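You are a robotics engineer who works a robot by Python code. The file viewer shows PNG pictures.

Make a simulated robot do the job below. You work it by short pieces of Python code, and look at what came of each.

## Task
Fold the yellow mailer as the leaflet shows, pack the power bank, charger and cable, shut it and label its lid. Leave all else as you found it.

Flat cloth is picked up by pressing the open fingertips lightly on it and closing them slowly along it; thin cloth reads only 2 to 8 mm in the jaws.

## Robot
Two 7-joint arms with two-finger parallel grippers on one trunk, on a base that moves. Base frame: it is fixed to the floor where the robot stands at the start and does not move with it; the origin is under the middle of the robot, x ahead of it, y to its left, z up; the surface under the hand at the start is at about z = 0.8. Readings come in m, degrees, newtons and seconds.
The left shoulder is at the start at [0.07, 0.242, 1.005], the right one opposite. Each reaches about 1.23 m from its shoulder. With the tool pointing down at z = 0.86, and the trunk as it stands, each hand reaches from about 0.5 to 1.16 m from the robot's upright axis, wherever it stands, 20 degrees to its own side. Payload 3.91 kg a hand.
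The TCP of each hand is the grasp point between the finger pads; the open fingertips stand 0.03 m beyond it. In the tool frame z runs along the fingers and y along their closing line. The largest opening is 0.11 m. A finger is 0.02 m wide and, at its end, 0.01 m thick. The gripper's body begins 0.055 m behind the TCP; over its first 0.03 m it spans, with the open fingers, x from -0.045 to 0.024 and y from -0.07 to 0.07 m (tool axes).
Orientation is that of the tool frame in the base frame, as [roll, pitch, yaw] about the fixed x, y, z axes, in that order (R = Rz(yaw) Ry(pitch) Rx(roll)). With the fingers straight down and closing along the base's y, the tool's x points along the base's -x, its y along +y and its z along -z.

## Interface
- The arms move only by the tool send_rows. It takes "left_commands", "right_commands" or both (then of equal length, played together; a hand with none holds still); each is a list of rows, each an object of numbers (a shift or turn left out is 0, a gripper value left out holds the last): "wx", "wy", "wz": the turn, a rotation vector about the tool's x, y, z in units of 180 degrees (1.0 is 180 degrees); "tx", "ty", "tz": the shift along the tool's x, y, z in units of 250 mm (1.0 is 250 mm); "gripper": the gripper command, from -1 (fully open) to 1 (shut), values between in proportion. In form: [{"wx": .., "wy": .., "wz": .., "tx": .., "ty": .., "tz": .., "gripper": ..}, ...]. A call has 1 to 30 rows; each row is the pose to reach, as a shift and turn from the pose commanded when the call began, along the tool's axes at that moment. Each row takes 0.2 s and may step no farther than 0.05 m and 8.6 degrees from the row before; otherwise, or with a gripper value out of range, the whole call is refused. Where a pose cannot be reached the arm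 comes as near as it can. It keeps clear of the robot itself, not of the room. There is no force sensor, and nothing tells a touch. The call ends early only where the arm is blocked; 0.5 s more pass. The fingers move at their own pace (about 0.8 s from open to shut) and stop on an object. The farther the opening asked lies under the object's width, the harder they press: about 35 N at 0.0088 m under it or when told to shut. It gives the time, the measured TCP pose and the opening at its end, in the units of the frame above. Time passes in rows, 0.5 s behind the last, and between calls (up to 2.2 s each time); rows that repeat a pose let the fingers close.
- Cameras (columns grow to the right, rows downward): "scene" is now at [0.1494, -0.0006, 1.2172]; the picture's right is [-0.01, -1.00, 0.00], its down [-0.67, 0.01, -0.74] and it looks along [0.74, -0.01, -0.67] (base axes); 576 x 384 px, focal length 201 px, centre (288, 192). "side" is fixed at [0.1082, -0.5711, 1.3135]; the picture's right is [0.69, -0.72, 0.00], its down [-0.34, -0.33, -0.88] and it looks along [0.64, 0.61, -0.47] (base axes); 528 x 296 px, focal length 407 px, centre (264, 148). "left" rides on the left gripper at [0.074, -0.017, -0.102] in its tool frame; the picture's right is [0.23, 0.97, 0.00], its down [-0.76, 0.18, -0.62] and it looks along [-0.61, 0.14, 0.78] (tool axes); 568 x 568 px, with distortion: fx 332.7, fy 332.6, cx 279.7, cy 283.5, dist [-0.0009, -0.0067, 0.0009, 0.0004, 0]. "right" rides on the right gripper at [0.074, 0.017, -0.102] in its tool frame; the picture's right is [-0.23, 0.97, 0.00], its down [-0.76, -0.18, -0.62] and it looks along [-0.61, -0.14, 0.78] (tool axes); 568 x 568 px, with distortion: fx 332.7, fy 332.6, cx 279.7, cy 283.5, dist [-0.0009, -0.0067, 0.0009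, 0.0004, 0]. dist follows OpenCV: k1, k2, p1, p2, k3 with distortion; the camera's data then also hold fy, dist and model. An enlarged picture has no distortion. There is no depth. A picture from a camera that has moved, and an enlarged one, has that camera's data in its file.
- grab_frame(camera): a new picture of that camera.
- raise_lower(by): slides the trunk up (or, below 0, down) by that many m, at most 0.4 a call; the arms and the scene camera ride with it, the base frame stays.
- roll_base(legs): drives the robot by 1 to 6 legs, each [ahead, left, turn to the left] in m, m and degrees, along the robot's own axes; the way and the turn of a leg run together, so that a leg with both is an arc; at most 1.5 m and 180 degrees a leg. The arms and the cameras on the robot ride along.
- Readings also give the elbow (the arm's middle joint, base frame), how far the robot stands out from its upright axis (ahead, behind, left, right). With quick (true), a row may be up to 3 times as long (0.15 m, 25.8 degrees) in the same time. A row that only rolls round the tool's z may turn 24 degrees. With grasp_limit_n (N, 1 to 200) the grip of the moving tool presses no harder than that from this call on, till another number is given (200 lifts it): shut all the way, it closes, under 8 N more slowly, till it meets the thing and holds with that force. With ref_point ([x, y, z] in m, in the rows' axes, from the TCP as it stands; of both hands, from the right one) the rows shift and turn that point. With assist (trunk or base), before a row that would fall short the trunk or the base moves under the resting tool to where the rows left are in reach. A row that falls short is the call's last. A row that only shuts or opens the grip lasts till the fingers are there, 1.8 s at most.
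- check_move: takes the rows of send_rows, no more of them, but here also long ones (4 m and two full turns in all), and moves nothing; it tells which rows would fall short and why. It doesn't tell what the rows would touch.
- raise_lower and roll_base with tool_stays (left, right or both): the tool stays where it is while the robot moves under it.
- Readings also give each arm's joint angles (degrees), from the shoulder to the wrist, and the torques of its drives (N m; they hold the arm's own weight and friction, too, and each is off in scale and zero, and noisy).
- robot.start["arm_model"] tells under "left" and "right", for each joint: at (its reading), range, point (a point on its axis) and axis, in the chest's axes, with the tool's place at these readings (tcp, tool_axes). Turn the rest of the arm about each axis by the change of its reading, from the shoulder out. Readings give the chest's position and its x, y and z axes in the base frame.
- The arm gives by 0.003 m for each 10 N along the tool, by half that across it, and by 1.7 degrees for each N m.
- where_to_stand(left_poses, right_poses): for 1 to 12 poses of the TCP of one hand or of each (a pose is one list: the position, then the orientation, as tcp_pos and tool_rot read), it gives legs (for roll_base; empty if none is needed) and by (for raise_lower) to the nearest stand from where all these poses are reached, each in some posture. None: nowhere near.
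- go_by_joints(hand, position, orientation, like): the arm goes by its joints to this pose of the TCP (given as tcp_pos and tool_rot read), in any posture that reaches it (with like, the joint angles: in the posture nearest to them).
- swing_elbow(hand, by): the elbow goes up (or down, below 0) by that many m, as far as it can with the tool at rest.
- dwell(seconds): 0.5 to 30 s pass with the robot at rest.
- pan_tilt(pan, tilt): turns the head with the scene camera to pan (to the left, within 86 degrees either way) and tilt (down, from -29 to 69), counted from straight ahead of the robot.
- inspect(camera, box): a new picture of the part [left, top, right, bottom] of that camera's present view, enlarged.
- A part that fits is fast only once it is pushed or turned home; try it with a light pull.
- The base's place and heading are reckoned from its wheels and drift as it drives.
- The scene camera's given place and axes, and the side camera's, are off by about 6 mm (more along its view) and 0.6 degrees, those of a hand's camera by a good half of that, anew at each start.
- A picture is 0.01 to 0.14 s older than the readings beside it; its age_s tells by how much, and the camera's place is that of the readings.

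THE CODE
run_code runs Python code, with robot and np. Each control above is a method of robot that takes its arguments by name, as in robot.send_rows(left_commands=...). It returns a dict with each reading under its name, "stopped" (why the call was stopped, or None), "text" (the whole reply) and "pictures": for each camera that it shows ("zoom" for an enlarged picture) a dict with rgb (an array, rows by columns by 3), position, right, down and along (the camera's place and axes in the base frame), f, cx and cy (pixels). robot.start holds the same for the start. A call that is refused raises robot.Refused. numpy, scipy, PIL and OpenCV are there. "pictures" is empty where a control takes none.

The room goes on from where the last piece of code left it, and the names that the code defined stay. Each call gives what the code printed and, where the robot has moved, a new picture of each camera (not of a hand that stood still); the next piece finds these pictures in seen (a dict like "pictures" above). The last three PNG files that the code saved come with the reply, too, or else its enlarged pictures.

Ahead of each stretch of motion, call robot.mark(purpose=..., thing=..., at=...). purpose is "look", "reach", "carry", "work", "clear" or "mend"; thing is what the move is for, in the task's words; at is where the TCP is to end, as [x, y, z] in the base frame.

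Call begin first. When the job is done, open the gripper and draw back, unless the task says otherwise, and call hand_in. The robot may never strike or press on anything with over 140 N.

Request:
begin()

```text
The code runs in /workdir/runs/start0.
clock: 0.0
left_tcp_pos: [0.4739, 0.2663, 0.975]
left_tool_rot: [179.9, -0.1, 180.0]
left_gripper_width: 0.1101
left_joint angles: [73.4, 60.4, -45.6, 140.0, 107.9, -115.1, 80.3]
left_joint torques: [32.55, 7.13, 14.0, -4.34, 0.11, 0.14, -0.19]
left_elbow: [0.3536, 0.7008, 0.9453]
right_tcp_pos: [0.8407, -0.2866, 1.035]
right_tool_rot: [-179.9, -0.1, 179.9]
right_gripper_width: 0.1099
right_joint angles: [89.5, 42.8, -63.9, 89.1, -91.2, 115.4, -134.1]
right_joint torques: [40.62, -3.86, 25.26, 1.7, 0.03, 0.17, 0.5]
right_elbow: [0.4907, -0.5855, 1.0193]
trunk travel left (down, up): [-0.45, 0.49]
robot x, y, heading: [0.0015, -0.0003, -0.1]
stands out: [0.907, 0.27, 0.79, 0.682]
chest position: [0.0095, 0.0008, 1.0036]
chest axes: [[1.0, 0.0, -0.009], [0.0, 1.0, -0.0005], [0.009, 0.0005, 1.0]]
head pan, tilt: [-0.8, 41.4]
at 0 s; pictures: scene, right, left, side
```

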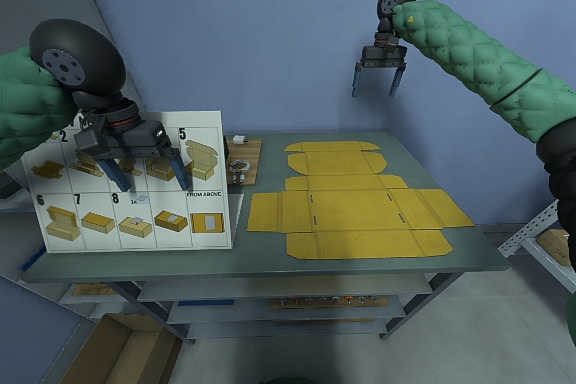

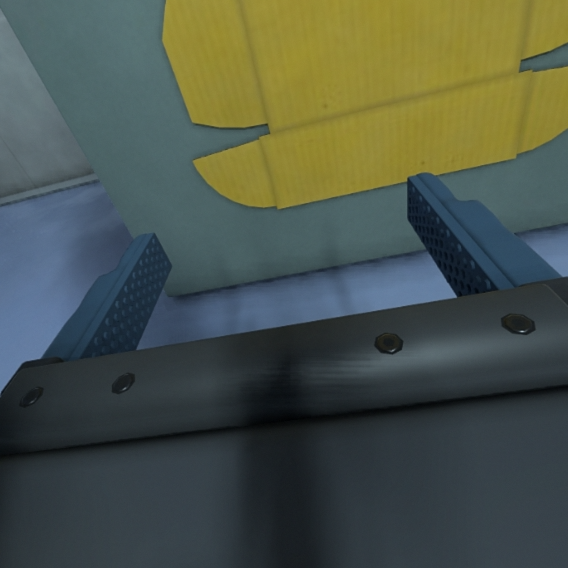

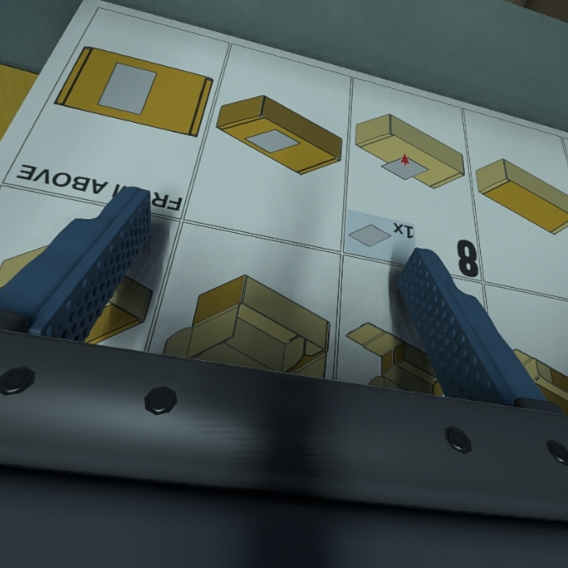

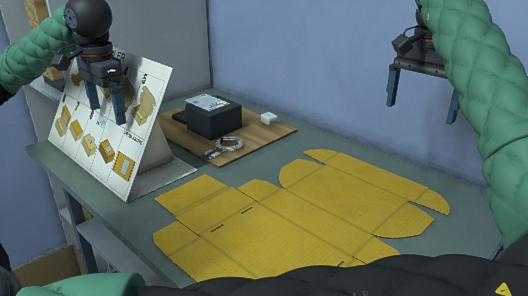

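```python
import numpy as np
from PIL import Image
def save(p,name):
    Image.fromarray(p['rgb']).save(name)
print(robot.start.keys())
print(robot.start['arm_model'])
r=robot.inspect(camera='scene',box=[15,100,245,260]); z=r['pictures']['zoom']; save(z,'a.png'); print(z['rgb'].shape,{k:v for k,v in z.items() if k!='rgb'})
r=robot.inspect(camera='scene',box=[235,125,485,275]); save(r['pictures']['zoom'],'b.png')
r=robot.inspect(camera='side',box=[145,75,310,180]); save(r['pictures']['zoom'],'c.png')
```

```text
dict_keys(['stopped', 'text', 'clock', 'left_tcp_pos', 'left_tool_rot', 'left_gripper_width', 'left_joint angles', 'left_joint torques', 'left_elbow', 'right_tcp_pos', 'right_tool_rot', 'right_gripper_width', 'right_joint angles', 'right_joint torques', 'right_elbow', 'trunk travel left (down, up)', 'robot x, y, heading', 'stands out', 'chest position', 'chest axes', 'head pan, tilt', 'pictures', 'arm_model'])
{'left': {'at': [73.38, 60.42, -45.63, 140.03, 107.95, -115.07, 80.34], 'range': [[-66.0, 170.0], [-23.0, 147.0], [-147.0, 147.0], [2.0, 144.0], [-164.0, 164.0], [-115.0, 115.0], [-172.0, 172.0]], 'point': [[0.061, 0.1554, 0.0014], [0.061, 0.242, 0.0014], [0.1379, 0.3831, -0.0207], [0.3468, 0.6992, -0.0539], [0.4038, 0.5672, 0.025], [0.4529, 0.2639, 0.1694], [0.4539, 0.264, 0.1144]], 'axis': [[0.0, -1.0, -0.0005], [0.2774, -0.0005, 0.9608], [-0.4743, -0.8697, 0.1365], [0.386, -0.3448, -0.8557], [-0.1448, 0.8934, -0.4253], [-0.9857, -0.1678, -0.0169], [-0.0169, -0.001, 0.9999]], 'slides': [False, False, False, False, False, False, False], 'tcp': [0.4562, 0.2641, -0.0206], 'tool_axes': [[-0.9999, 0.0, -0.0169], [0.0, 1.0, 0.001], [0.0169, 0.001, -0.9999]]}, 'right': {'at': [89.47, 42.77, -63.93, 89.11, -91.24, 115.4, -134.11], 'range': [[-66.0, 170.0], [-23.0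, 147.0], [-147.0, 147.0], [2.0, 144.0], [-164.0, 164.0], [-115.0, 115.0], [-172.0, 172.0]], 'point': [[0.061, -0.1564, 0.0012], [0.061, -0.243, 0.0012], [0.1801, -0.3532, 0.0011], [0.4806, -0.5858, 0.0172], [0.6068, -0.5077, 0.0871], [0.8177, -0.2876, 0.2364], [0.8186, -0.2876, 0.1814]], 'axis': [[0.0, -1.0, -0.0005], [-0.0003, 0.0005, -1.0], [0.7341, -0.679, -0.0006], [-0.2982, -0.3231, 0.8982], [0.6213, 0.6486, 0.4396], [-0.7179, 0.696, -0.0121], [0.017, 0.0001, -0.9999]], 'slides': [False, False, False, False, False, False, False], 'tcp': [0.8209, -0.2875, 0.0464], 'tool_axes': [[-0.9999, 0.0, -0.017], [0.0, 1.0, 0.0001], [0.017, 0.0001, -0.9999]]}}
(384, 576, 3) {'position': array([ 1.4940e-01, -6.0000e-04,  1.2172e+00]), 'right': array([-1.390e-02, -9.999e-01,  6.000e-04]), 'down': array([-0.6678,  0.0088, -0.7443]), 'along': array([ 0.7442, -0.0108, -0.6678]), 'f': 483.4, 'cx': 667.2, 'cy': 220.8, 'age_s': 0.047}
at 0 s; pictures: a.png, b.png, c.png
```

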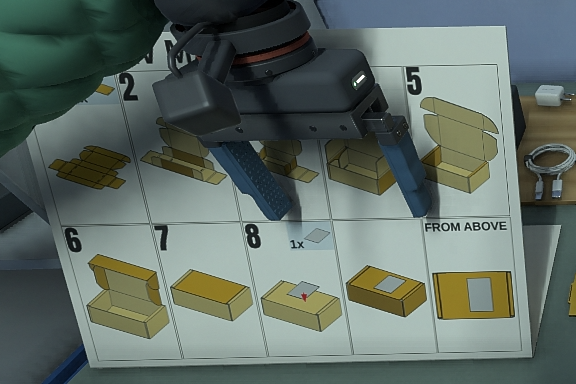

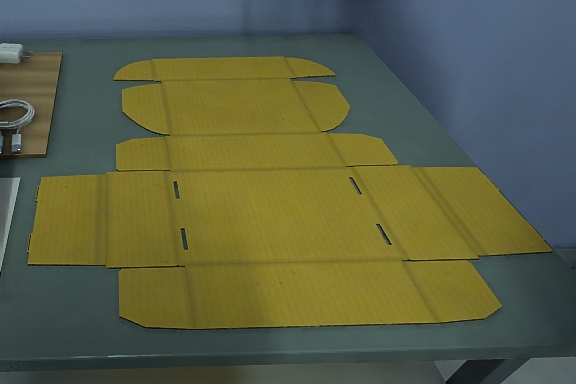

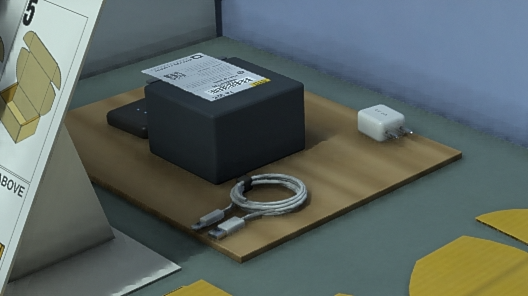

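```python
r=robot.inspect(camera='side',box=[40,40,190,200]); save(r['pictures']['zoom'],'a.png')
r=robot.inspect(camera='scene',box=[25,140,125,200]); save(r['pictures']['zoom'],'b.png')
r=robot.inspect(camera='scene',box=[125,130,225,196]); save(r['pictures']['zoom'],'c.png')
```

```text
at 0 s; pictures: a.png, b.png, c.png
```

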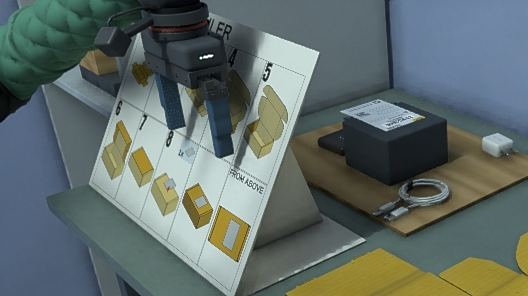

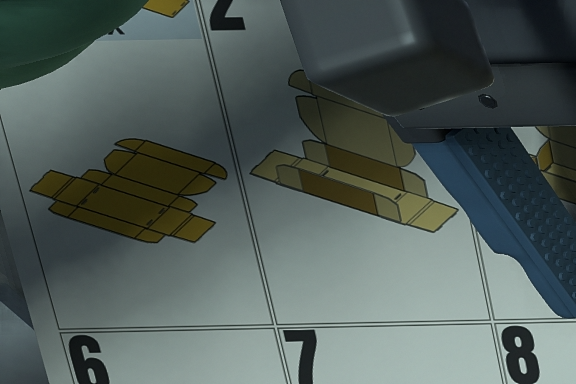

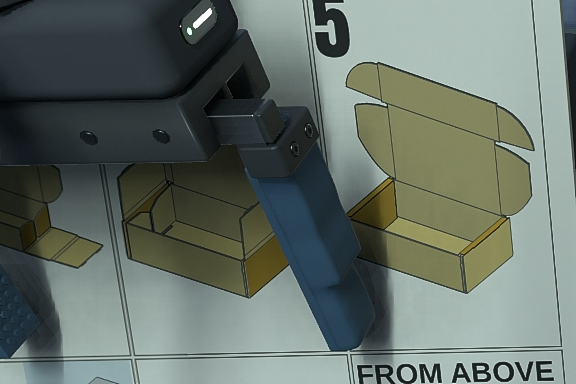

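```python
r=robot.inspect(camera='scene',box=[30,188,130,254]); save(r['pictures']['zoom'],'a.png')
r=robot.inspect(camera='scene',box=[130,186,230,252]); save(r['pictures']['zoom'],'b.png')
r=robot.inspect(camera='left',box=[130,230,568,430]); im=Image.fromarray(r['pictures']['zoom']['rgb']).rotate(180); im.save('c.png')
```

```text
at 0 s; pictures: a.png, b.png, c.png
```

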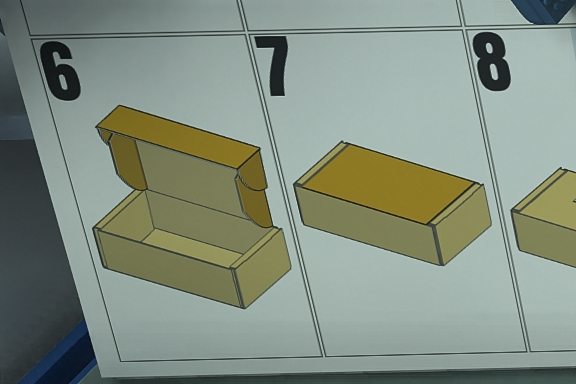

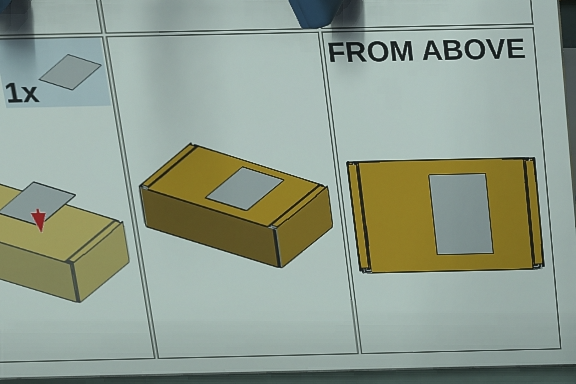

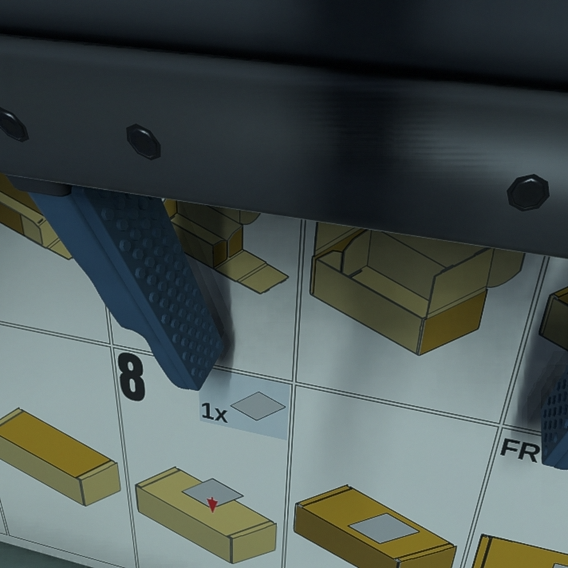

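```python
def zoom(cam,box,name=None):
    r=robot.inspect(camera=cam,box=[float(b) for b in box]); z=r['pictures']['zoom']
    if name: save(z,name)
    return z
def up(z,name,k=2,crop=None):
    im=Image.fromarray(z['rgb'])
    if crop: im=im.crop(crop)
    im.resize((im.width*k,im.height*k),Image.LANCZOS).save(name)
z=zoom('scene',[40,200,120,248]); up(z,'a.png')
z=zoom('scene',[148,205,230,245]); up(z,'b.png')
z=zoom('left',[330,80,568,250]); im=Image.fromarray(z['rgb']).rotate(180); im.resize((1136,1136),Image.LANCZOS).save('c.png')
```

```text
at 0 s; pictures: a.png, b.png, c.png
```

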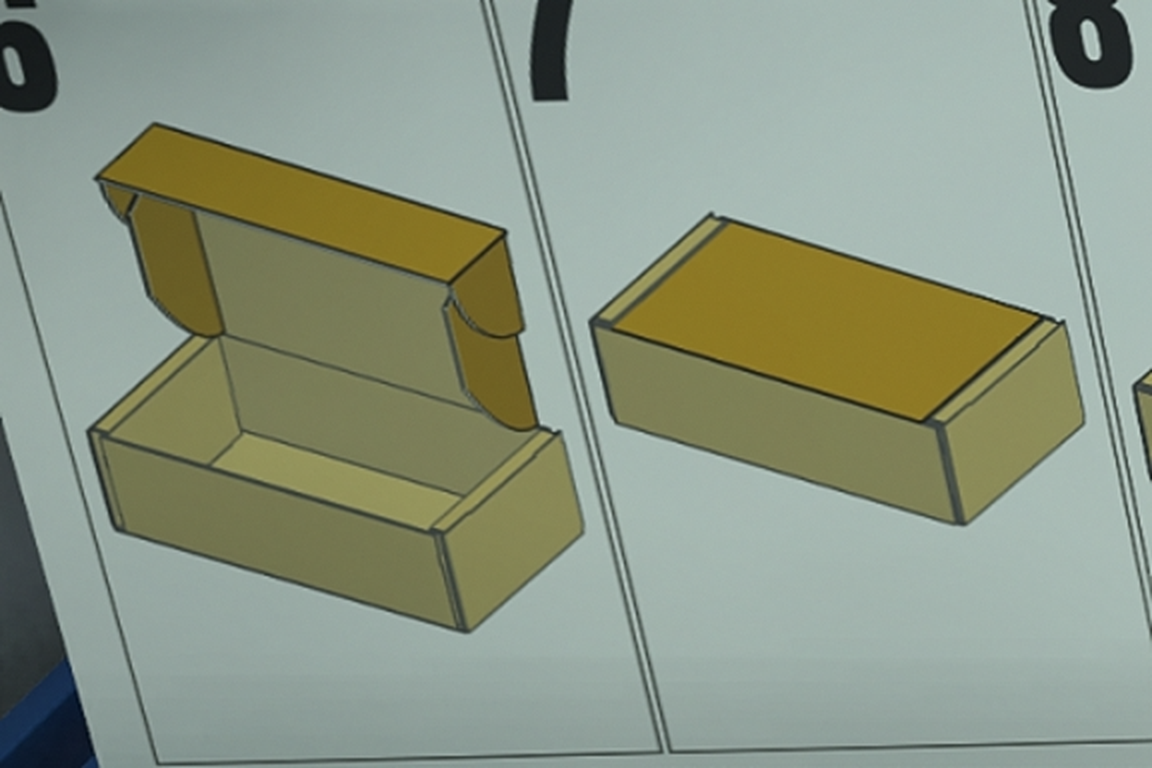

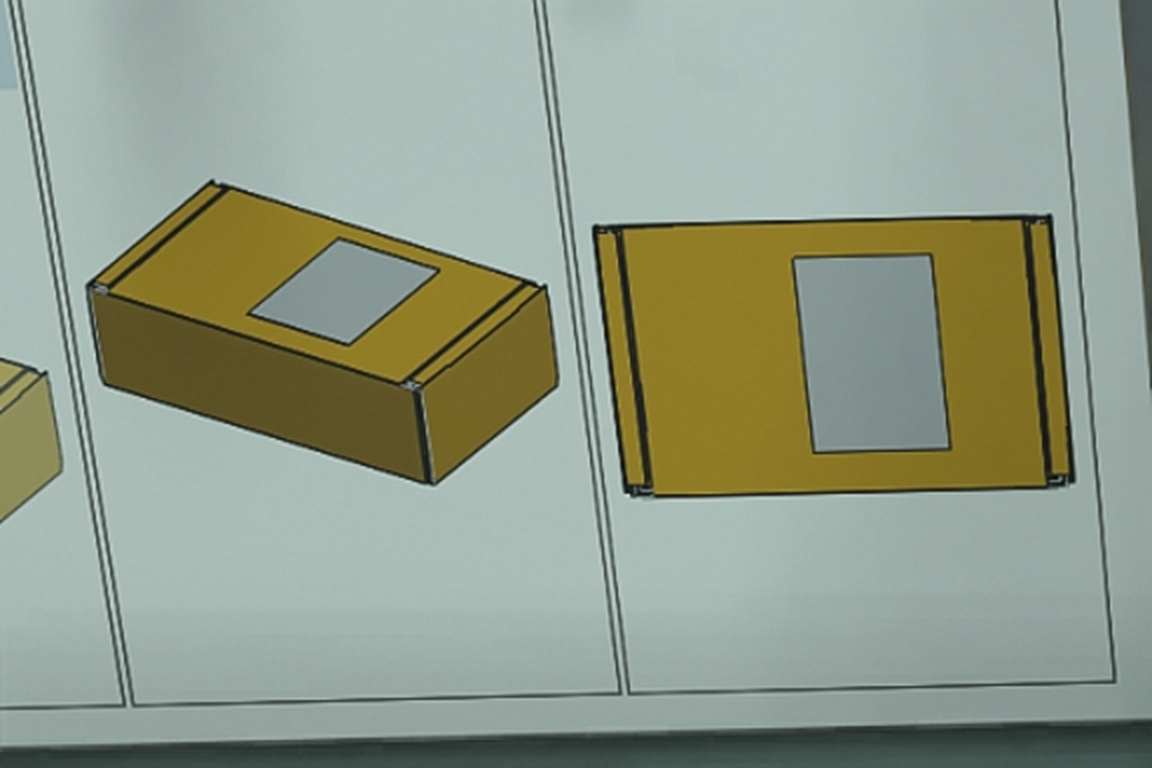

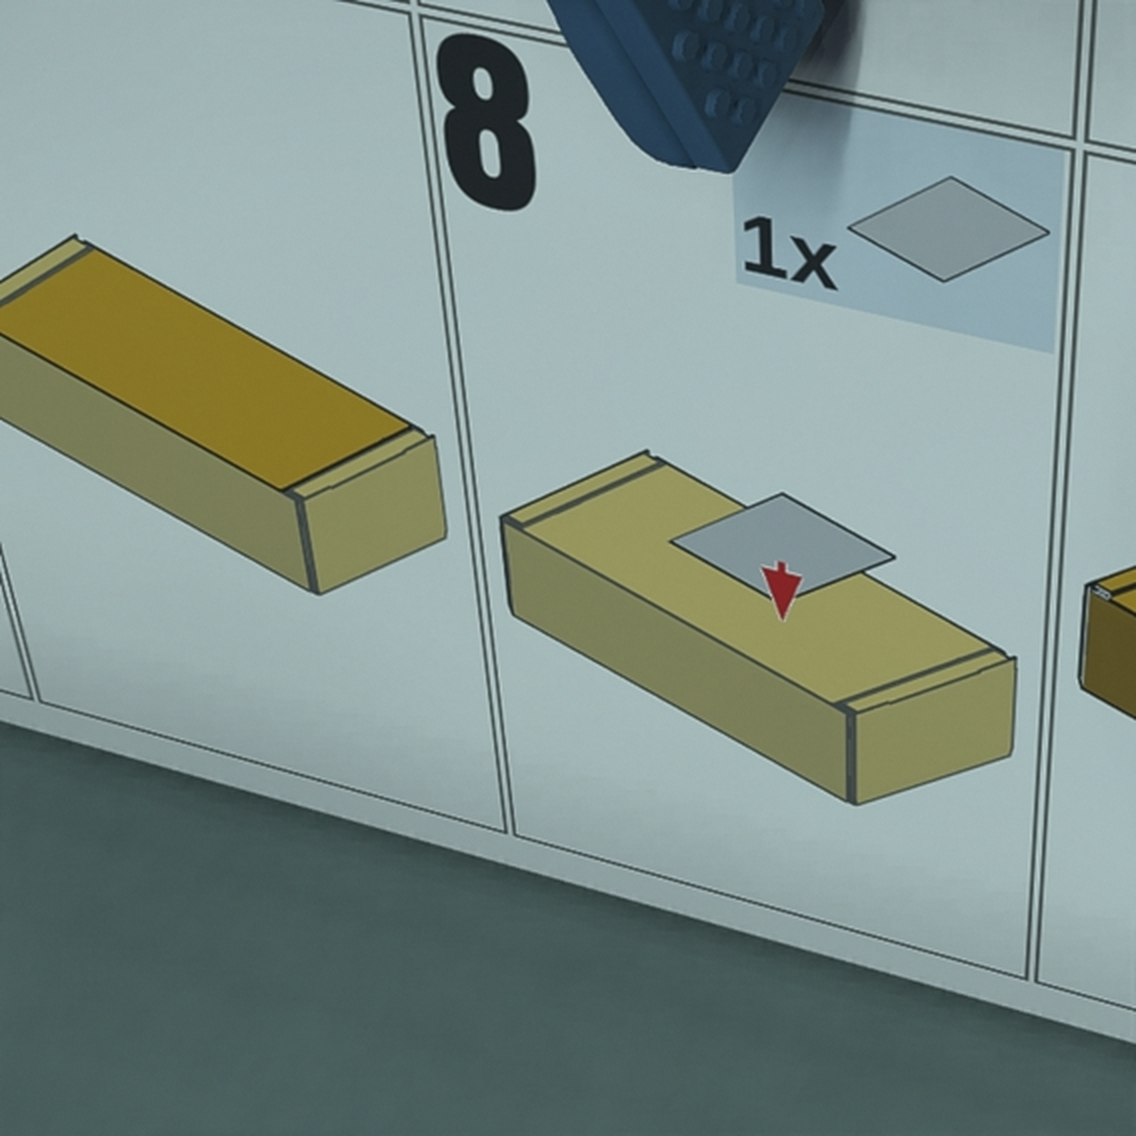

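```python
import cv2
from scipy.spatial.transform import Rotation as Rot
def proj(p,P):
    P=np.asarray(P,float); d=P-np.asarray(p['position'])
    x=d@np.asarray(p['right']); y=d@np.asarray(p['down']); zc=d@np.asarray(p['along'])
    return np.stack([p['cx']+p['f']*x/zc,p['cy']+p.get('fy',p['f'])*y/zc],-1)
def ray(p,u,v):
    d=np.asarray(p['along'])+np.asarray(p['right'])*(u-p['cx'])/p['f']+np.asarray(p['down'])*(v-p['cy'])/p.get('fy',p['f'])
    return np.asarray(p['position'],float),d/np.linalg.norm(d)
def back(p,u,v,z=0.8):
    o,d=ray(p,u,v); return o+d*(z-o[2])/d[2]
def tri(obs):
    A=np.zeros((3,3));b=np.zeros(3);rs=[]
    for p,u,v in obs:
        o,d=ray(p,u,v);M=np.eye(3)-np.outer(d,d);A+=M;b+=M@o;rs.append((o,M))
    X=np.linalg.solve(A,b); return X,[round(float(np.linalg.norm(M@(X-o))),4) for o,M in rs]
def topview(ps,x0,x1,y0,y1,z=0.8,res=0.0007,grid=0.05,name=None):
    if isinstance(ps,dict): ps=[ps]
    H=int((x1-x0)/res);W=int((y1-y0)/res)
    X,Y=np.meshgrid(x1-(np.arange(H)+.5)*res,y1-(np.arange(W)+.5)*res,indexing='ij')
    P=np.stack([X,Y,np.full_like(X,z)],-1)
    out=np.zeros((H,W,3),np.uint8)
    for p in ps:
        uv=(proj(p,P)-0.5).astype(np.float32)
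        im=cv2.remap(p['rgb'],uv[...,0],uv[...,1],cv2.INTER_CUBIC)
        h,w=p['rgb'].shape[:2]
        m=(uv[...,0]>1)&(uv[...,0]<w-2)&(uv[...,1]>1)&(uv[...,1]<h-2)&(((P-np.asarray(p['position']))@np.asarray(p['along']))>0)
        out[m]=im[m]
    out=np.clip(out*1.3,0,255).astype(np.uint8)
    if grid:
        for x in np.arange(np.ceil(x0/grid)*grid,x1,grid):
            r=int((x1-x)/res)
            cv2.putText(out,'%.2f'%x,(2,r),0,0.4,(255,255,255))
            for y in np.arange(np.ceil(y0/grid)*grid,y1,grid):
                c=int((y1-y)/res); cv2.drawMarker(out,(c,r),(255,0,0),0,7)
        for y in np.arange(np.ceil(y0/grid)*grid,y1,grid):
            cv2.putText(out,'%.2f'%y,(int((y1-y)/res)-15,12),0,0.4,(255,255,255))
    if name: Image.fromarray(out).save(name)
    return out
S0=[zoom('scene',[u,v,u+96,v+64]) for u in (220,305,390) for v in (120,165,205)]
topview(S0,0.40,1.12,-0.56,0.2,name='a.png')
D0=[zoom('side',[u,v,u+132,v+74]) for u in (140,250,360) for v in (80,130,180,222)]
topview(D0,0.40,1.12,-0.56,0.2,name='b.png')
R0=zoom('right',[0,0,568,568])
topview(R0,0.40,1.12,-0.56,0.2,name='c.png')
print({k:v for k,v in R0.items() if k!='rgb'})
```

```text
{'position': array([ 0.7654, -0.2688,  1.1372]), 'right': array([ 0.2271,  0.9739, -0.0017]), 'down': array([ 0.7617, -0.1765,  0.6235]), 'along': array([ 0.6069, -0.1429, -0.7819]), 'f': 326.7, 'cx': 279.8, 'cy': 284.3, 'age_s': 0.021}
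at 0 s; pictures: a.png, b.png, c.png
```

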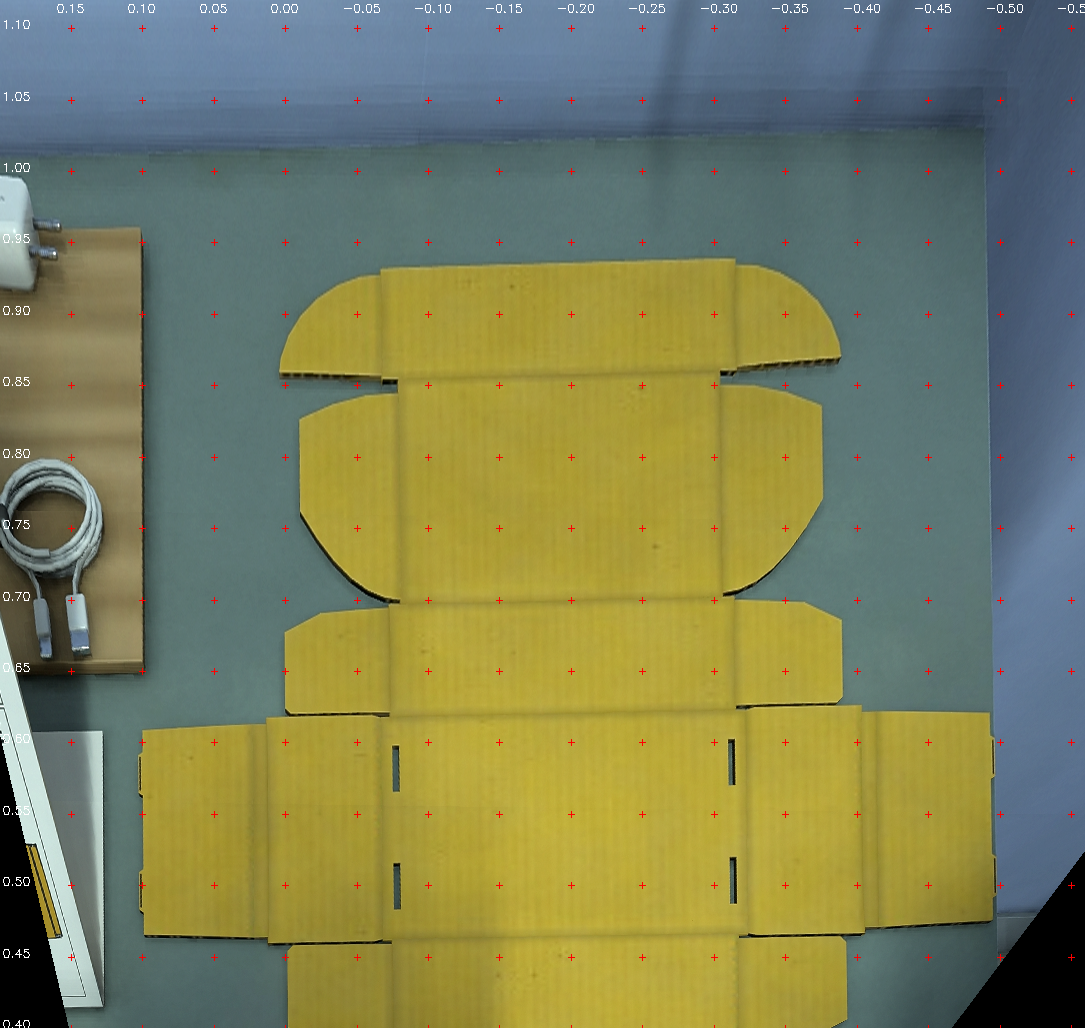

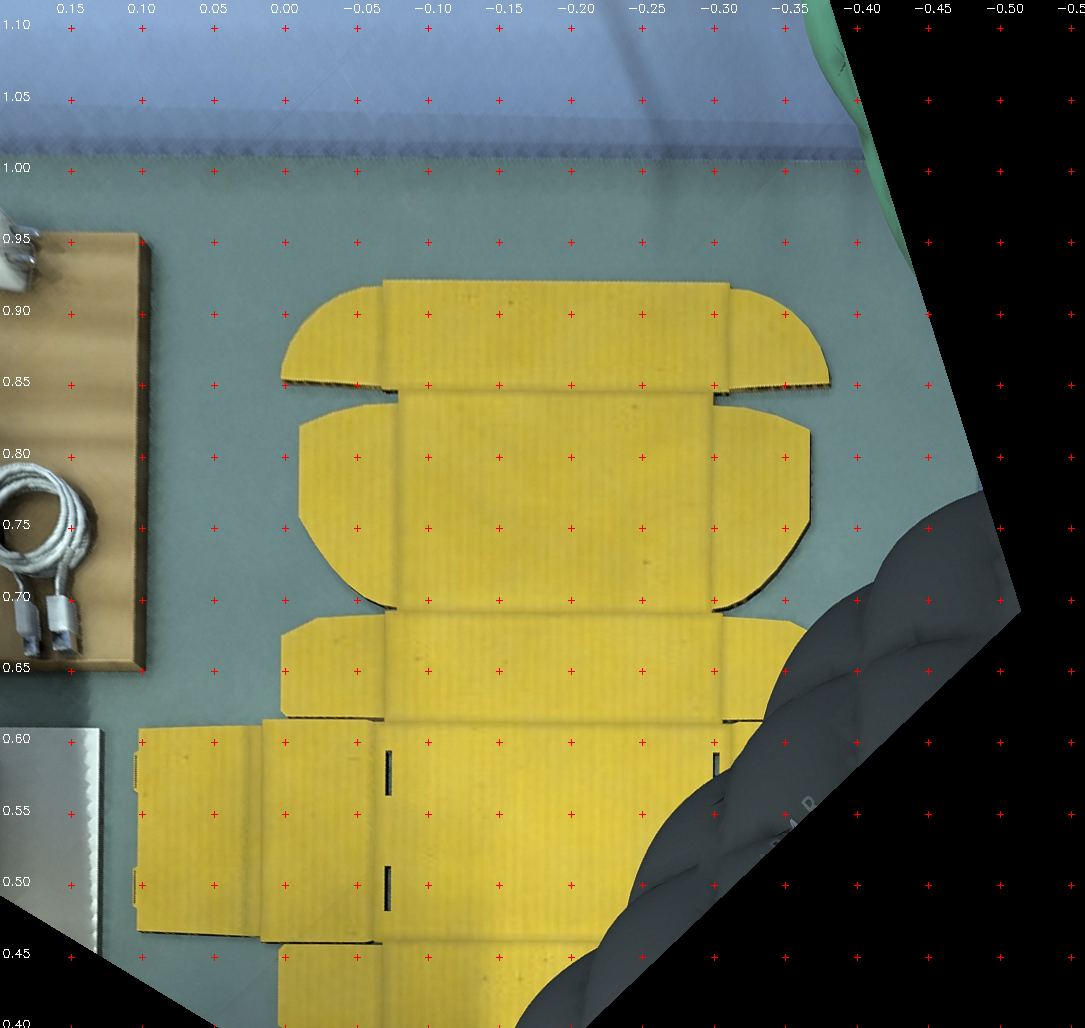

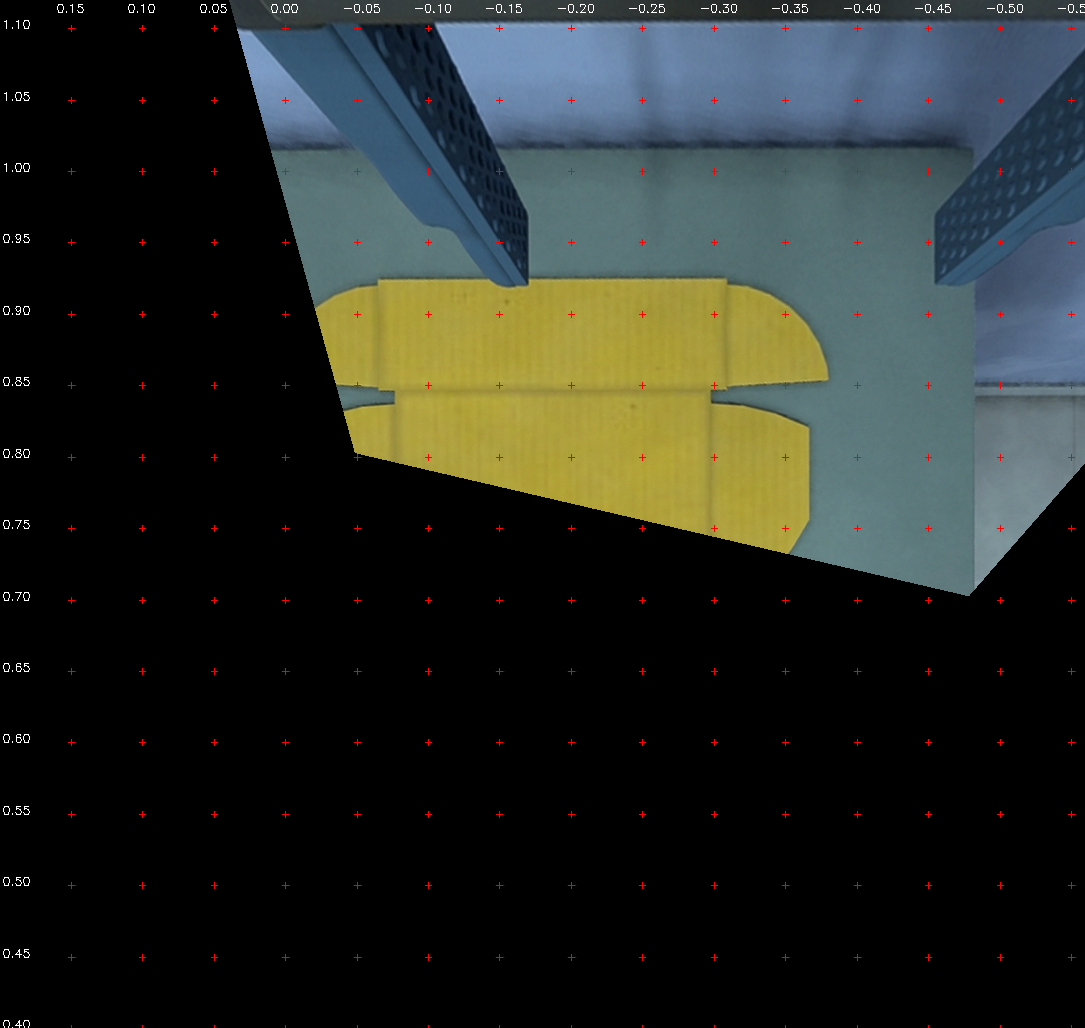

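```python
z=zoom('scene',[400,200,520,280]); up(z,'a.png')
z=zoom('side',[145,165,265,260]); up(z,'b.png')
z=zoom('scene',[330,25,435,105]); up(z,'c.png')
```

```text
at 0 s; pictures: a.png, b.png, c.png
```

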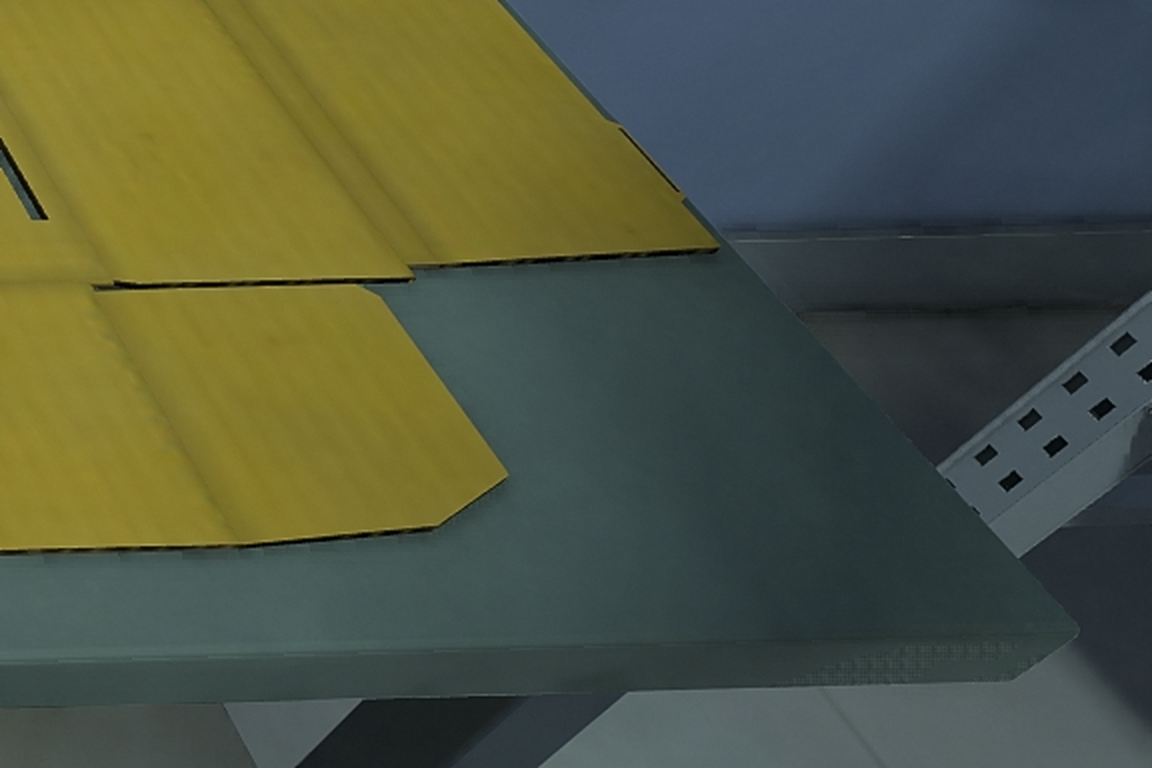

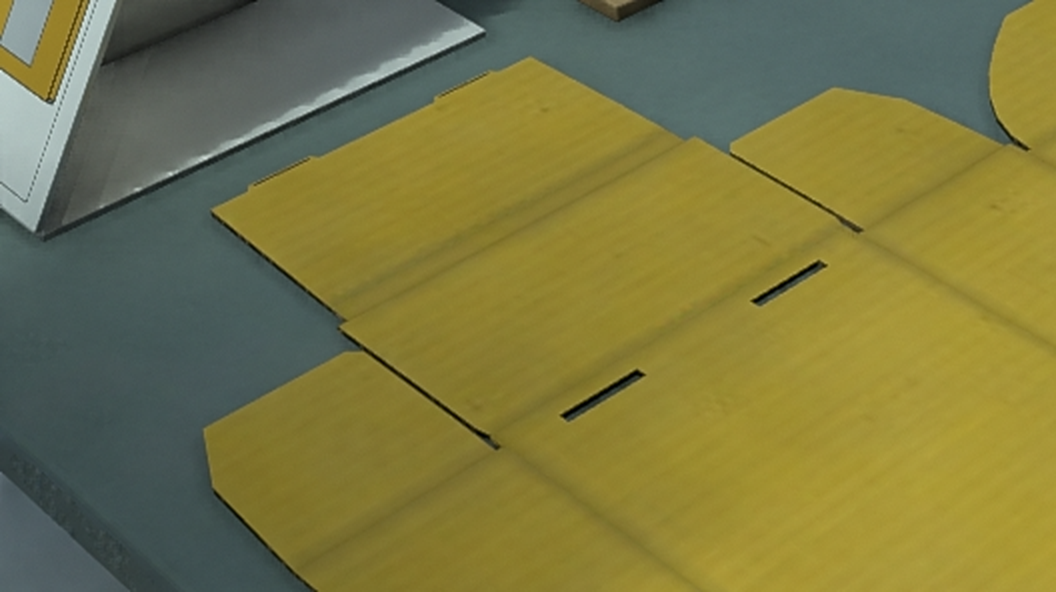

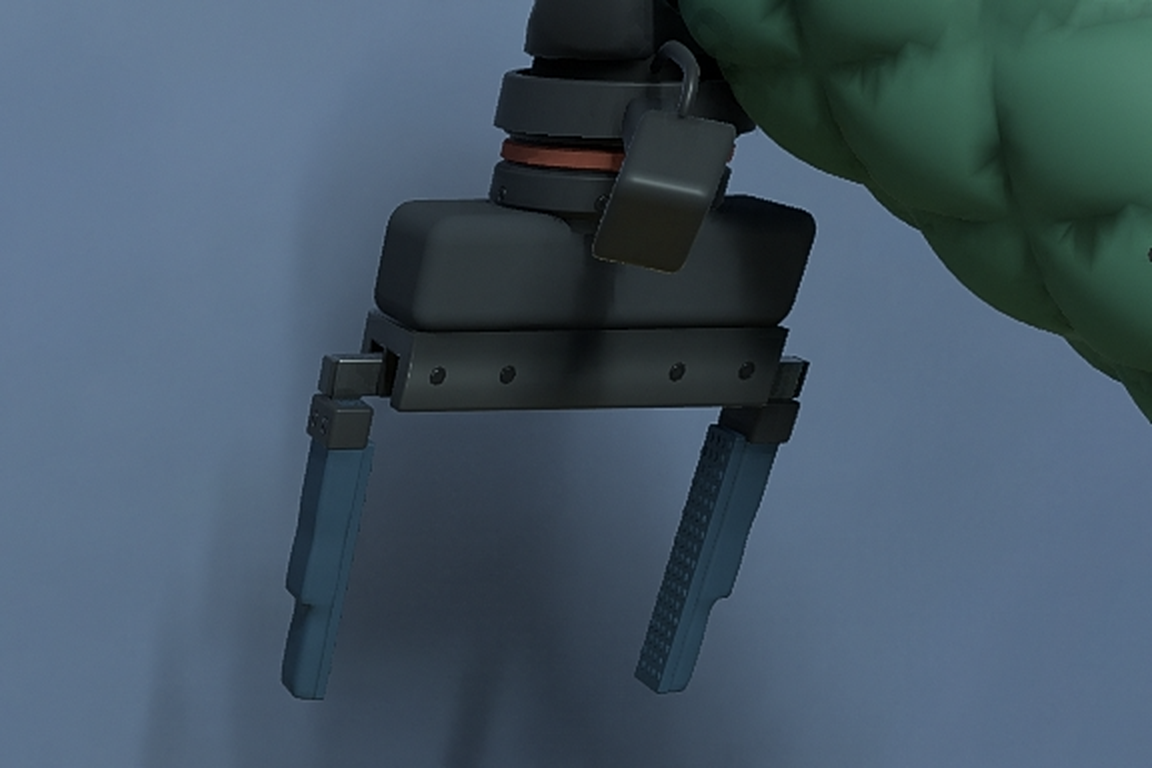

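```python
from scipy.optimize import least_squares
AM=robot.start['arm_model']
def fk_chest(h,q,allp=False):
    m=AM[h]; R=np.eye(3); t=np.zeros(3); pts=[]
    for i in range(7):
        a=np.array(m['axis'][i]); a=a/np.linalg.norm(a); p=np.array(m['point'][i])
        pts.append(R@p+t)
        Ri=Rot.from_rotvec(a*np.radians(q[i]-m['at'][i])).as_matrix()
        t=t+R@(p-Ri@p); R=R@Ri
    Rt=Rot.from_matrix(np.array(m['tool_axes']).T).as_matrix()
    if allp: return R@np.array(m['tcp'])+t,R@Rt,np.array(pts)
    return R@np.array(m['tcp'])+t,R@Rt
def ik(h,P,R,chest,q0,w=0.002):
    rg=np.array(AM[h]['range']); q0=np.clip(np.array(q0,float),rg[:,0]+.5,rg[:,1]-.5)
    mid=rg.mean(1); half=(rg[:,1]-rg[:,0])/2
    def f(q):
        p,r=fk_chest(h,q)
        return np.r_[(p+chest-P)*10,Rot.from_matrix(r@R.T).as_rotvec()*2,w*10*((q-mid)/half)**3]
    s=least_squares(f,q0,bounds=(rg[:,0],rg[:,1]),x_scale=50,max_nfev=60)
    e=f(s.x); return s.x,np.linalg.norm(e[:3])/10,np.degrees(np.linalg.norm(e[3:6])/2)
def Rz(a): return Rot.from_euler('z',a,degrees=True).as_matrix()
def Ry(a): return Rot.from_euler('y',a,degrees=True).as_matrix()
def Rx(a): return Rot.from_euler('x',a,degrees=True).as_matrix()
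RD=np.diag([-1.,1,-1])   # fingers down, camera toward robot
np.set_printoptions(precision=4,suppress=True,linewidth=160)
for chest in ([0.0095,0,1.0036],[-0.12,-0.15,1.25],[-0.15,-0.15,1.35]):
    print('chest',chest)
    for h,P in (('left',[0.54,-0.1,0.84]),('right',[0.54,-0.27,0.84]),('right',[0.42,-0.25,0.84]),('right',[0.88,-0.2,0.84])):
        for yaw in (-90,0,90,180):
            q,ep,er=ik(h,np.array(P),Rz(yaw)@RD,np.array(chest),AM[h]['at'])
            print(h,P,yaw,np.round(q),round(ep,4),round(er,1))
```

```text
chest [0.0095, 0, 1.0036]
left [0.54, -0.1, 0.84] -90 [ 103.   20. -100.  121.   98.  -79.    9.] 0.0 0.0
left [0.54, -0.1, 0.84] 0 [ 103.   20. -100.  121.   98.  -79.   99.] 0.0 0.0
left [0.54, -0.1, 0.84] 90 [  62.   16.  -61.  121.   74. -115.  172.] 0.0197 12.5
left [0.54, -0.1, 0.84] 180 [ 103.   20. -100.  121.   98.  -79.  -81.] 0.0 0.0
right [0.54, -0.27, 0.84] -90 [ 99.  66. -97. 135. -86.  88. -21.] 0.0 0.0
right [0.54, -0.27, 0.84] 0 [  99.   66.  -97.  135.  -86.   88. -111.] 0.0 0.0
right [0.54, -0.27, 0.84] 90 [ 140.   46. -147.  142.  -97.   60. -172.] 0.032 19.9
right [0.54, -0.27, 0.84] 180 [ 134.   19. -147.  144. -134.   54. -172.] 0.1668 63.5
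right [0.42, -0.25, 0.84] -90 [ 109.   66. -107.  144.  -79.   86.  -14.] 0.0231 6.2
right [0.42, -0.25, 0.84] 0 [ 108.   67. -106.  144.  -79.   86. -104.] 0.0231 6.2
right [0.42, -0.25, 0.84] 90 [  61.   56.  -53.  144.  -81.  115. -172.] 0.0285 15.0
right [0.42, -0.25, 0.84] 180 [  91.   30.  -93.  144.  -71.  115. -172.] 0.1457 76.5
right [0.88, -0.2, 0.84] -90 [  99.   37. -102.   86.  -82.   84.  -42.] 0.0 0.0
right [0.88, -0.2, 0.84] 0 [  98.   37. -101.   86.  -83.   85. -132.] 0.0 0.0
right [0.88, -0.2, 0.84] 90 [ 128.   25. -147.  105. -100.   40. -172.] 0.0377 35.2
right [0.88, -0.2, 0.84] 180 [ 117.   28. -147.   80. -164.  -53. -172.] 0.0573 59.1
chest [-0.12, -0.15, 1.25]
left [0.54, -0.1, 0.84] -90 [ 76.  34. -98. 109.  74. -79. -13.] 0.0 0.0
left [0.54, -0.1, 0.84] 0 [ 75.  34. -98. 109.  74. -79.  77.] 0.0 0.0
left [0.54, -0.1, 0.84] 90 [ 59.  34. -77. 109.  64. -93. 161.] 0.0001 0.0
left [0.54, -0.1, 0.84] 180 [  76.   34.  -99.  109.   74.  -78. -103.] 0.0 0.0
right [0.54, -0.27, 0.84] -90 [  77.   41. -100.  111. -106.   77.  -17.] 0.0 0.0
right [0.54, -0.27, 0.84] 0 [  78.   41. -101.  111. -105.   76. -107.] 0.0 0.0
right [0.54, -0.27, 0.84] 90 [ 112.   21. -147.  115. -102.   38. -172.] 0.0107 9.6
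right [0.54, -0.27, 0.84] 180 [ 108.   25. -147.  118. -164.   18. -172.] 0.0741 52.7
right [0.42, -0.25, 0.84] -90 [  75.   43. -102.  125. -111.   79.   -4.] 0.0 0.0
right [0.42, -0.25, 0.84] 0 [  76.   43. -103.  125. -111.   78.  -94.] 0.0 0.0
right [0.42, -0.25, 0.84] 90 [ 112.   21. -146.  125. -100.   39. -172.] 0.0 0.0
right [0.42, -0.25, 0.84] 180 [ 111.   13. -147.  135. -154.   47. -172.] 0.0905 44.3
right [0.88, -0.2, 0.84] -90 [ 78.  11. -95.  47. -93.  77. -53.] 0.0 0.0
right [0.88, -0.2, 0.84] 0 [  79.   11.  -96.   47.  -93.   77. -143.] 0.0 0.0
right [0.88, -0.2, 0.84] 90 [ 102.    7. -147.   76. -102.   29. -172.] 0.0365 33.4
right [0.88, -0.2, 0.84] 180 [  93.    9. -147.   51. -164.  -45. -172.] 0.0219 51.3
chest [-0.15, -0.15, 1.35]
left [0.54, -0.1, 0.84] -90 [ 65.  32. -94.  99.  67. -77. -19.] 0.0 0.0
left [0.54, -0.1, 0.84] 0 [ 65.  32. -94.  99.  67. -77.  71.] 0.0 0.0
left [0.54, -0.1, 0.84] 90 [ 49.  30. -73.  99.  56. -90. 153.] 0.0 0.0
left [0.54, -0.1, 0.84] 180 [  67.   32.  -96.   99.   68.  -76. -109.] 0.0 0.0
right [0.54, -0.27, 0.84] -90 [  69.   38.  -98.  101. -111.   73.  -22.] 0.0 0.0
right [0.54, -0.27, 0.84] 0 [  70.   38. -100.  101. -110.   72. -112.] 0.0 0.0
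right [0.54, -0.27, 0.84] 90 [ 102.   19. -147.  106. -107.   36. -172.] 0.0102 9.7
right [0.54, -0.27, 0.84] 180 [  99.   23. -147.  107. -164.   15. -172.] 0.0599 54.0
right [0.42, -0.25, 0.84] -90 [  66.   41. -100.  116. -118.   76.  -10.] 0.0 0.0
right [0.42, -0.25, 0.84] 0 [  67.   40. -102.  116. -118.   75.  -99.] 0.0 0.0
right [0.42, -0.25, 0.84] 90 [ 102.   19. -147.  116. -105.   38. -172.] 0.0002 0.2
right [0.42, -0.25, 0.84] 180 [  98.   20. -147.  122. -164.   35. -172.] 0.0677 49.3
right [0.88, -0.2, 0.84] -90 [ 71.  -2. -90.  18. -97.  73. -69.] 0.0001 0.0
right [0.88, -0.2, 0.84] 0 [  71.   -2.  -91.   18.  -96.   73. -159.] 0.0001 0.0
right [0.88, -0.2, 0.84] 90 [  93.    5. -147.   65. -106.   25. -172.] 0.0409 34.6
right [0.88, -0.2, 0.84] 180 [  79.    3. -147.   26. -164.  -55. -172.] 0.0117 51.9
at 0 s; pictures: none, as the robot has not moved
```

```python
I0=[zoom('side',[165,85,253,135]),zoom('side',[180,125,268,175]),zoom('side',[230,95,318,145])]
for z,n in zip(I0,'abc'): up(z,n+'.png')
H0={'side_l':zoom('side',[60,50,170,130]),'side_r':zoom('side',[370,45,480,130]),'scene_l':zoom('scene',[75,120,200,200]),'scene_r':zoom('scene',[335,40,431,104]),
    'scene_items':zoom('scene',[210,128,306,192]),'left':zoom('left',[0,0,568,568])}
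ST0={k:v for k,v in robot.start.items() if k not in('pictures',)}
```

```text
at 0 s; pictures: a.png, b.png, c.png
```

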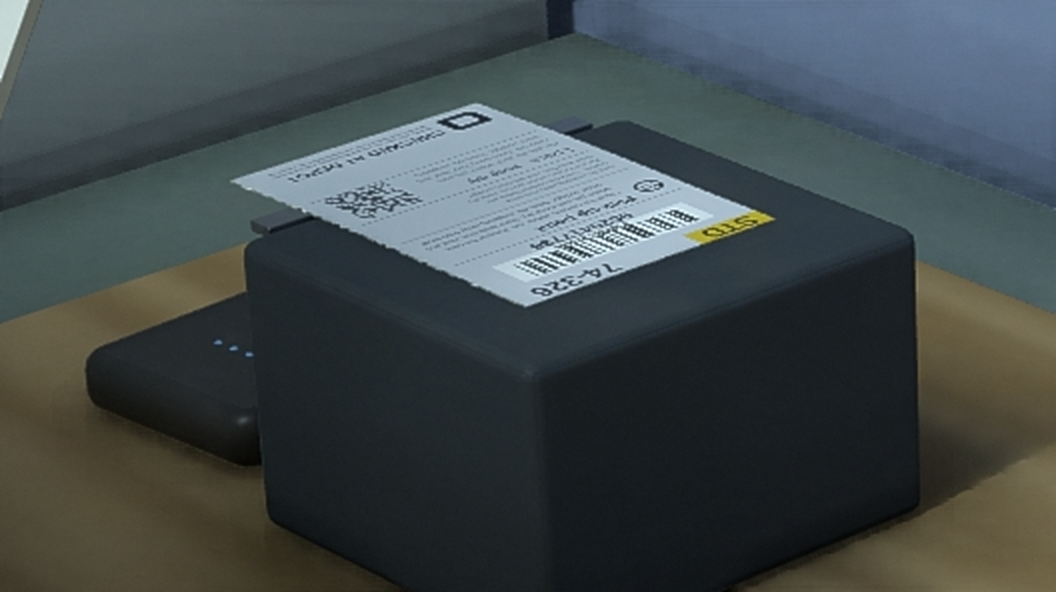

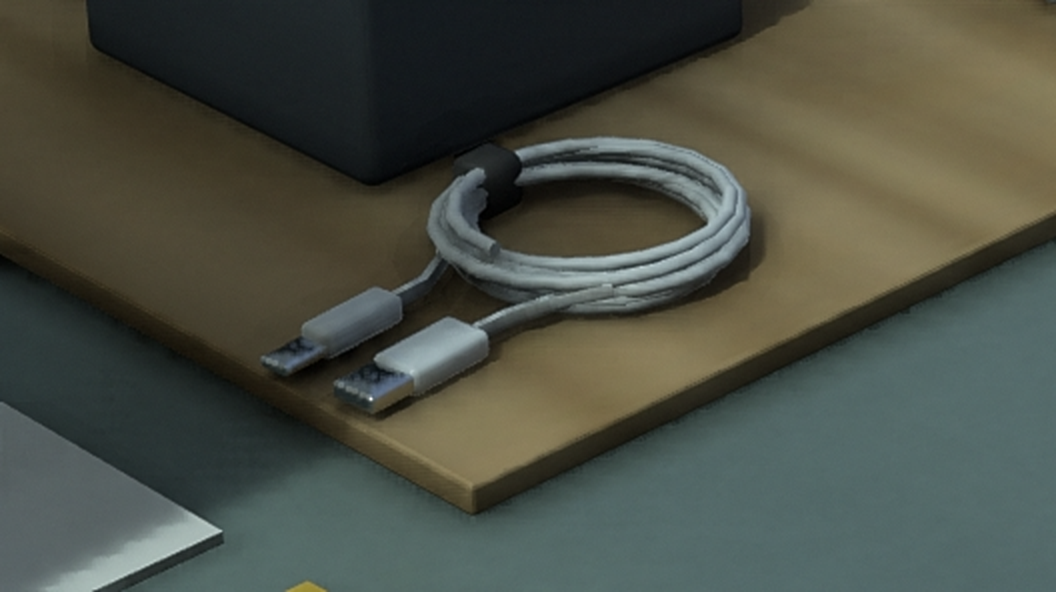

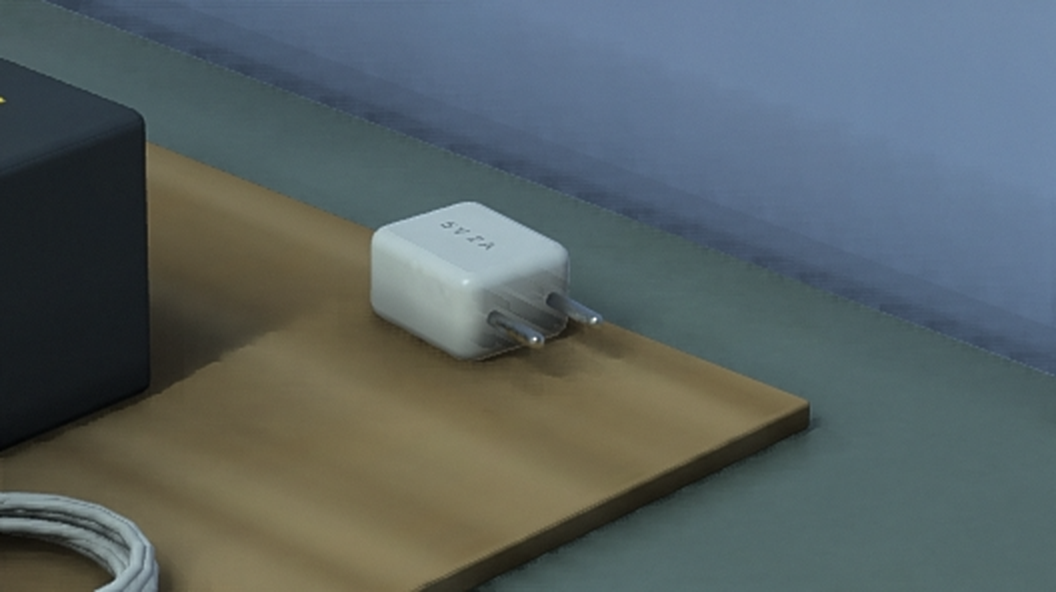

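```python
def brief(r,extra=True):
    for h in ('left','right'):
        if h+'_tcp_pos' in r:
            print(h,r[h+'_tcp_pos'],r[h+'_tool_rot'],'w',r[h+'_gripper_width'],'q',r.get(h+'_joint angles'),'elb',r.get(h+'_elbow'))
    print('t',r.get('clock'),'stopped',r.get('stopped'),'chest',r.get('chest position'),'base',r.get('robot x, y, heading'))
robot.mark(purpose='reach',thing='yellow mailer',at=[0.76,-0.457,1.285])
r=robot.raise_lower(by=0.25); brief(r)
r=robot.roll_base(legs=[[-0.08,-0.17,0]]); brief(r); print(r['text'])
LAST=r
```

```text
left [0.4742, 0.2653, 1.2234] [179.9, -0.2, 180.0] w 0.1101 q [73.5, 60.5, -45.6, 140.2, 108.2, -115.0, 80.6] elb [0.3559, 0.6991, 1.1966]
right [0.8403, -0.2862, 1.2843] [-179.9, -0.2, 179.9] w 0.1099 q [89.4, 42.9, -63.8, 89.3, -91.1, 115.6, -133.9] elb [0.4887, -0.5876, 1.2641]
t 3.7 stopped None chest [0.0123, 0.0008, 1.253] base [0.0015, -0.0003, -0.1]
left [0.3929, 0.0932, 1.2234] [179.9, -0.1, 179.9] w 0.1101 q [73.6, 60.4, -45.6, 140.2, 108.3, -115.0, 80.6] elb [0.2768, 0.5298, 1.1979]
right [0.759, -0.4591, 1.2846] [180.0, -0.1, 179.8] w 0.1099 q [89.4, 42.9, -63.8, 89.4, -91.1, 115.6, -133.9] elb [0.4057, -0.7562, 1.2679]
t 5.8 stopped None chest [-0.071, -0.1701, 1.2532] base [-0.0803, -0.17, 0.1]
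clock: 5.8
left_tcp_pos: [0.3929, 0.0932, 1.2234]
left_tool_rot: [179.9, -0.1, 179.9]
left_gripper_width: 0.1101
left_joint angles: [73.6, 60.4, -45.6, 140.2, 108.3, -115.0, 80.6]
left_joint torques: [30.42, 5.85, 14.2, -4.67, -0.24, 0.03, -0.28]
left_elbow: [0.2768, 0.5298, 1.1979]
right_tcp_pos: [0.759, -0.4591, 1.2846]
right_tool_rot: [180.0, -0.1, 179.8]
right_gripper_width: 0.1099
right_joint angles: [89.4, 42.9, -63.8, 89.4, -91.1, 115.6, -133.9]
right_joint torques: [41.3, -4.03, 23.75, 1.13, -0.02, 0.25, 0.04]
right_elbow: [0.4057, -0.7562, 1.2679]
trunk travel left (down, up): [-0.699, 0.241]
robot x, y, heading: [-0.0803, -0.17, 0.1]
stands out: [0.907, 0.27, 0.789, 0.684]
chest position: [-0.071, -0.1701, 1.2532]
chest axes: [[1.0, -0.0011, -0.0088], [0.0011, 1.0, 0.0002], [0.0088, -0.0002, 1.0]]
head pan, tilt: [-0.8, 41.4]
at 6 s; pictures: scene, right, left, side
```

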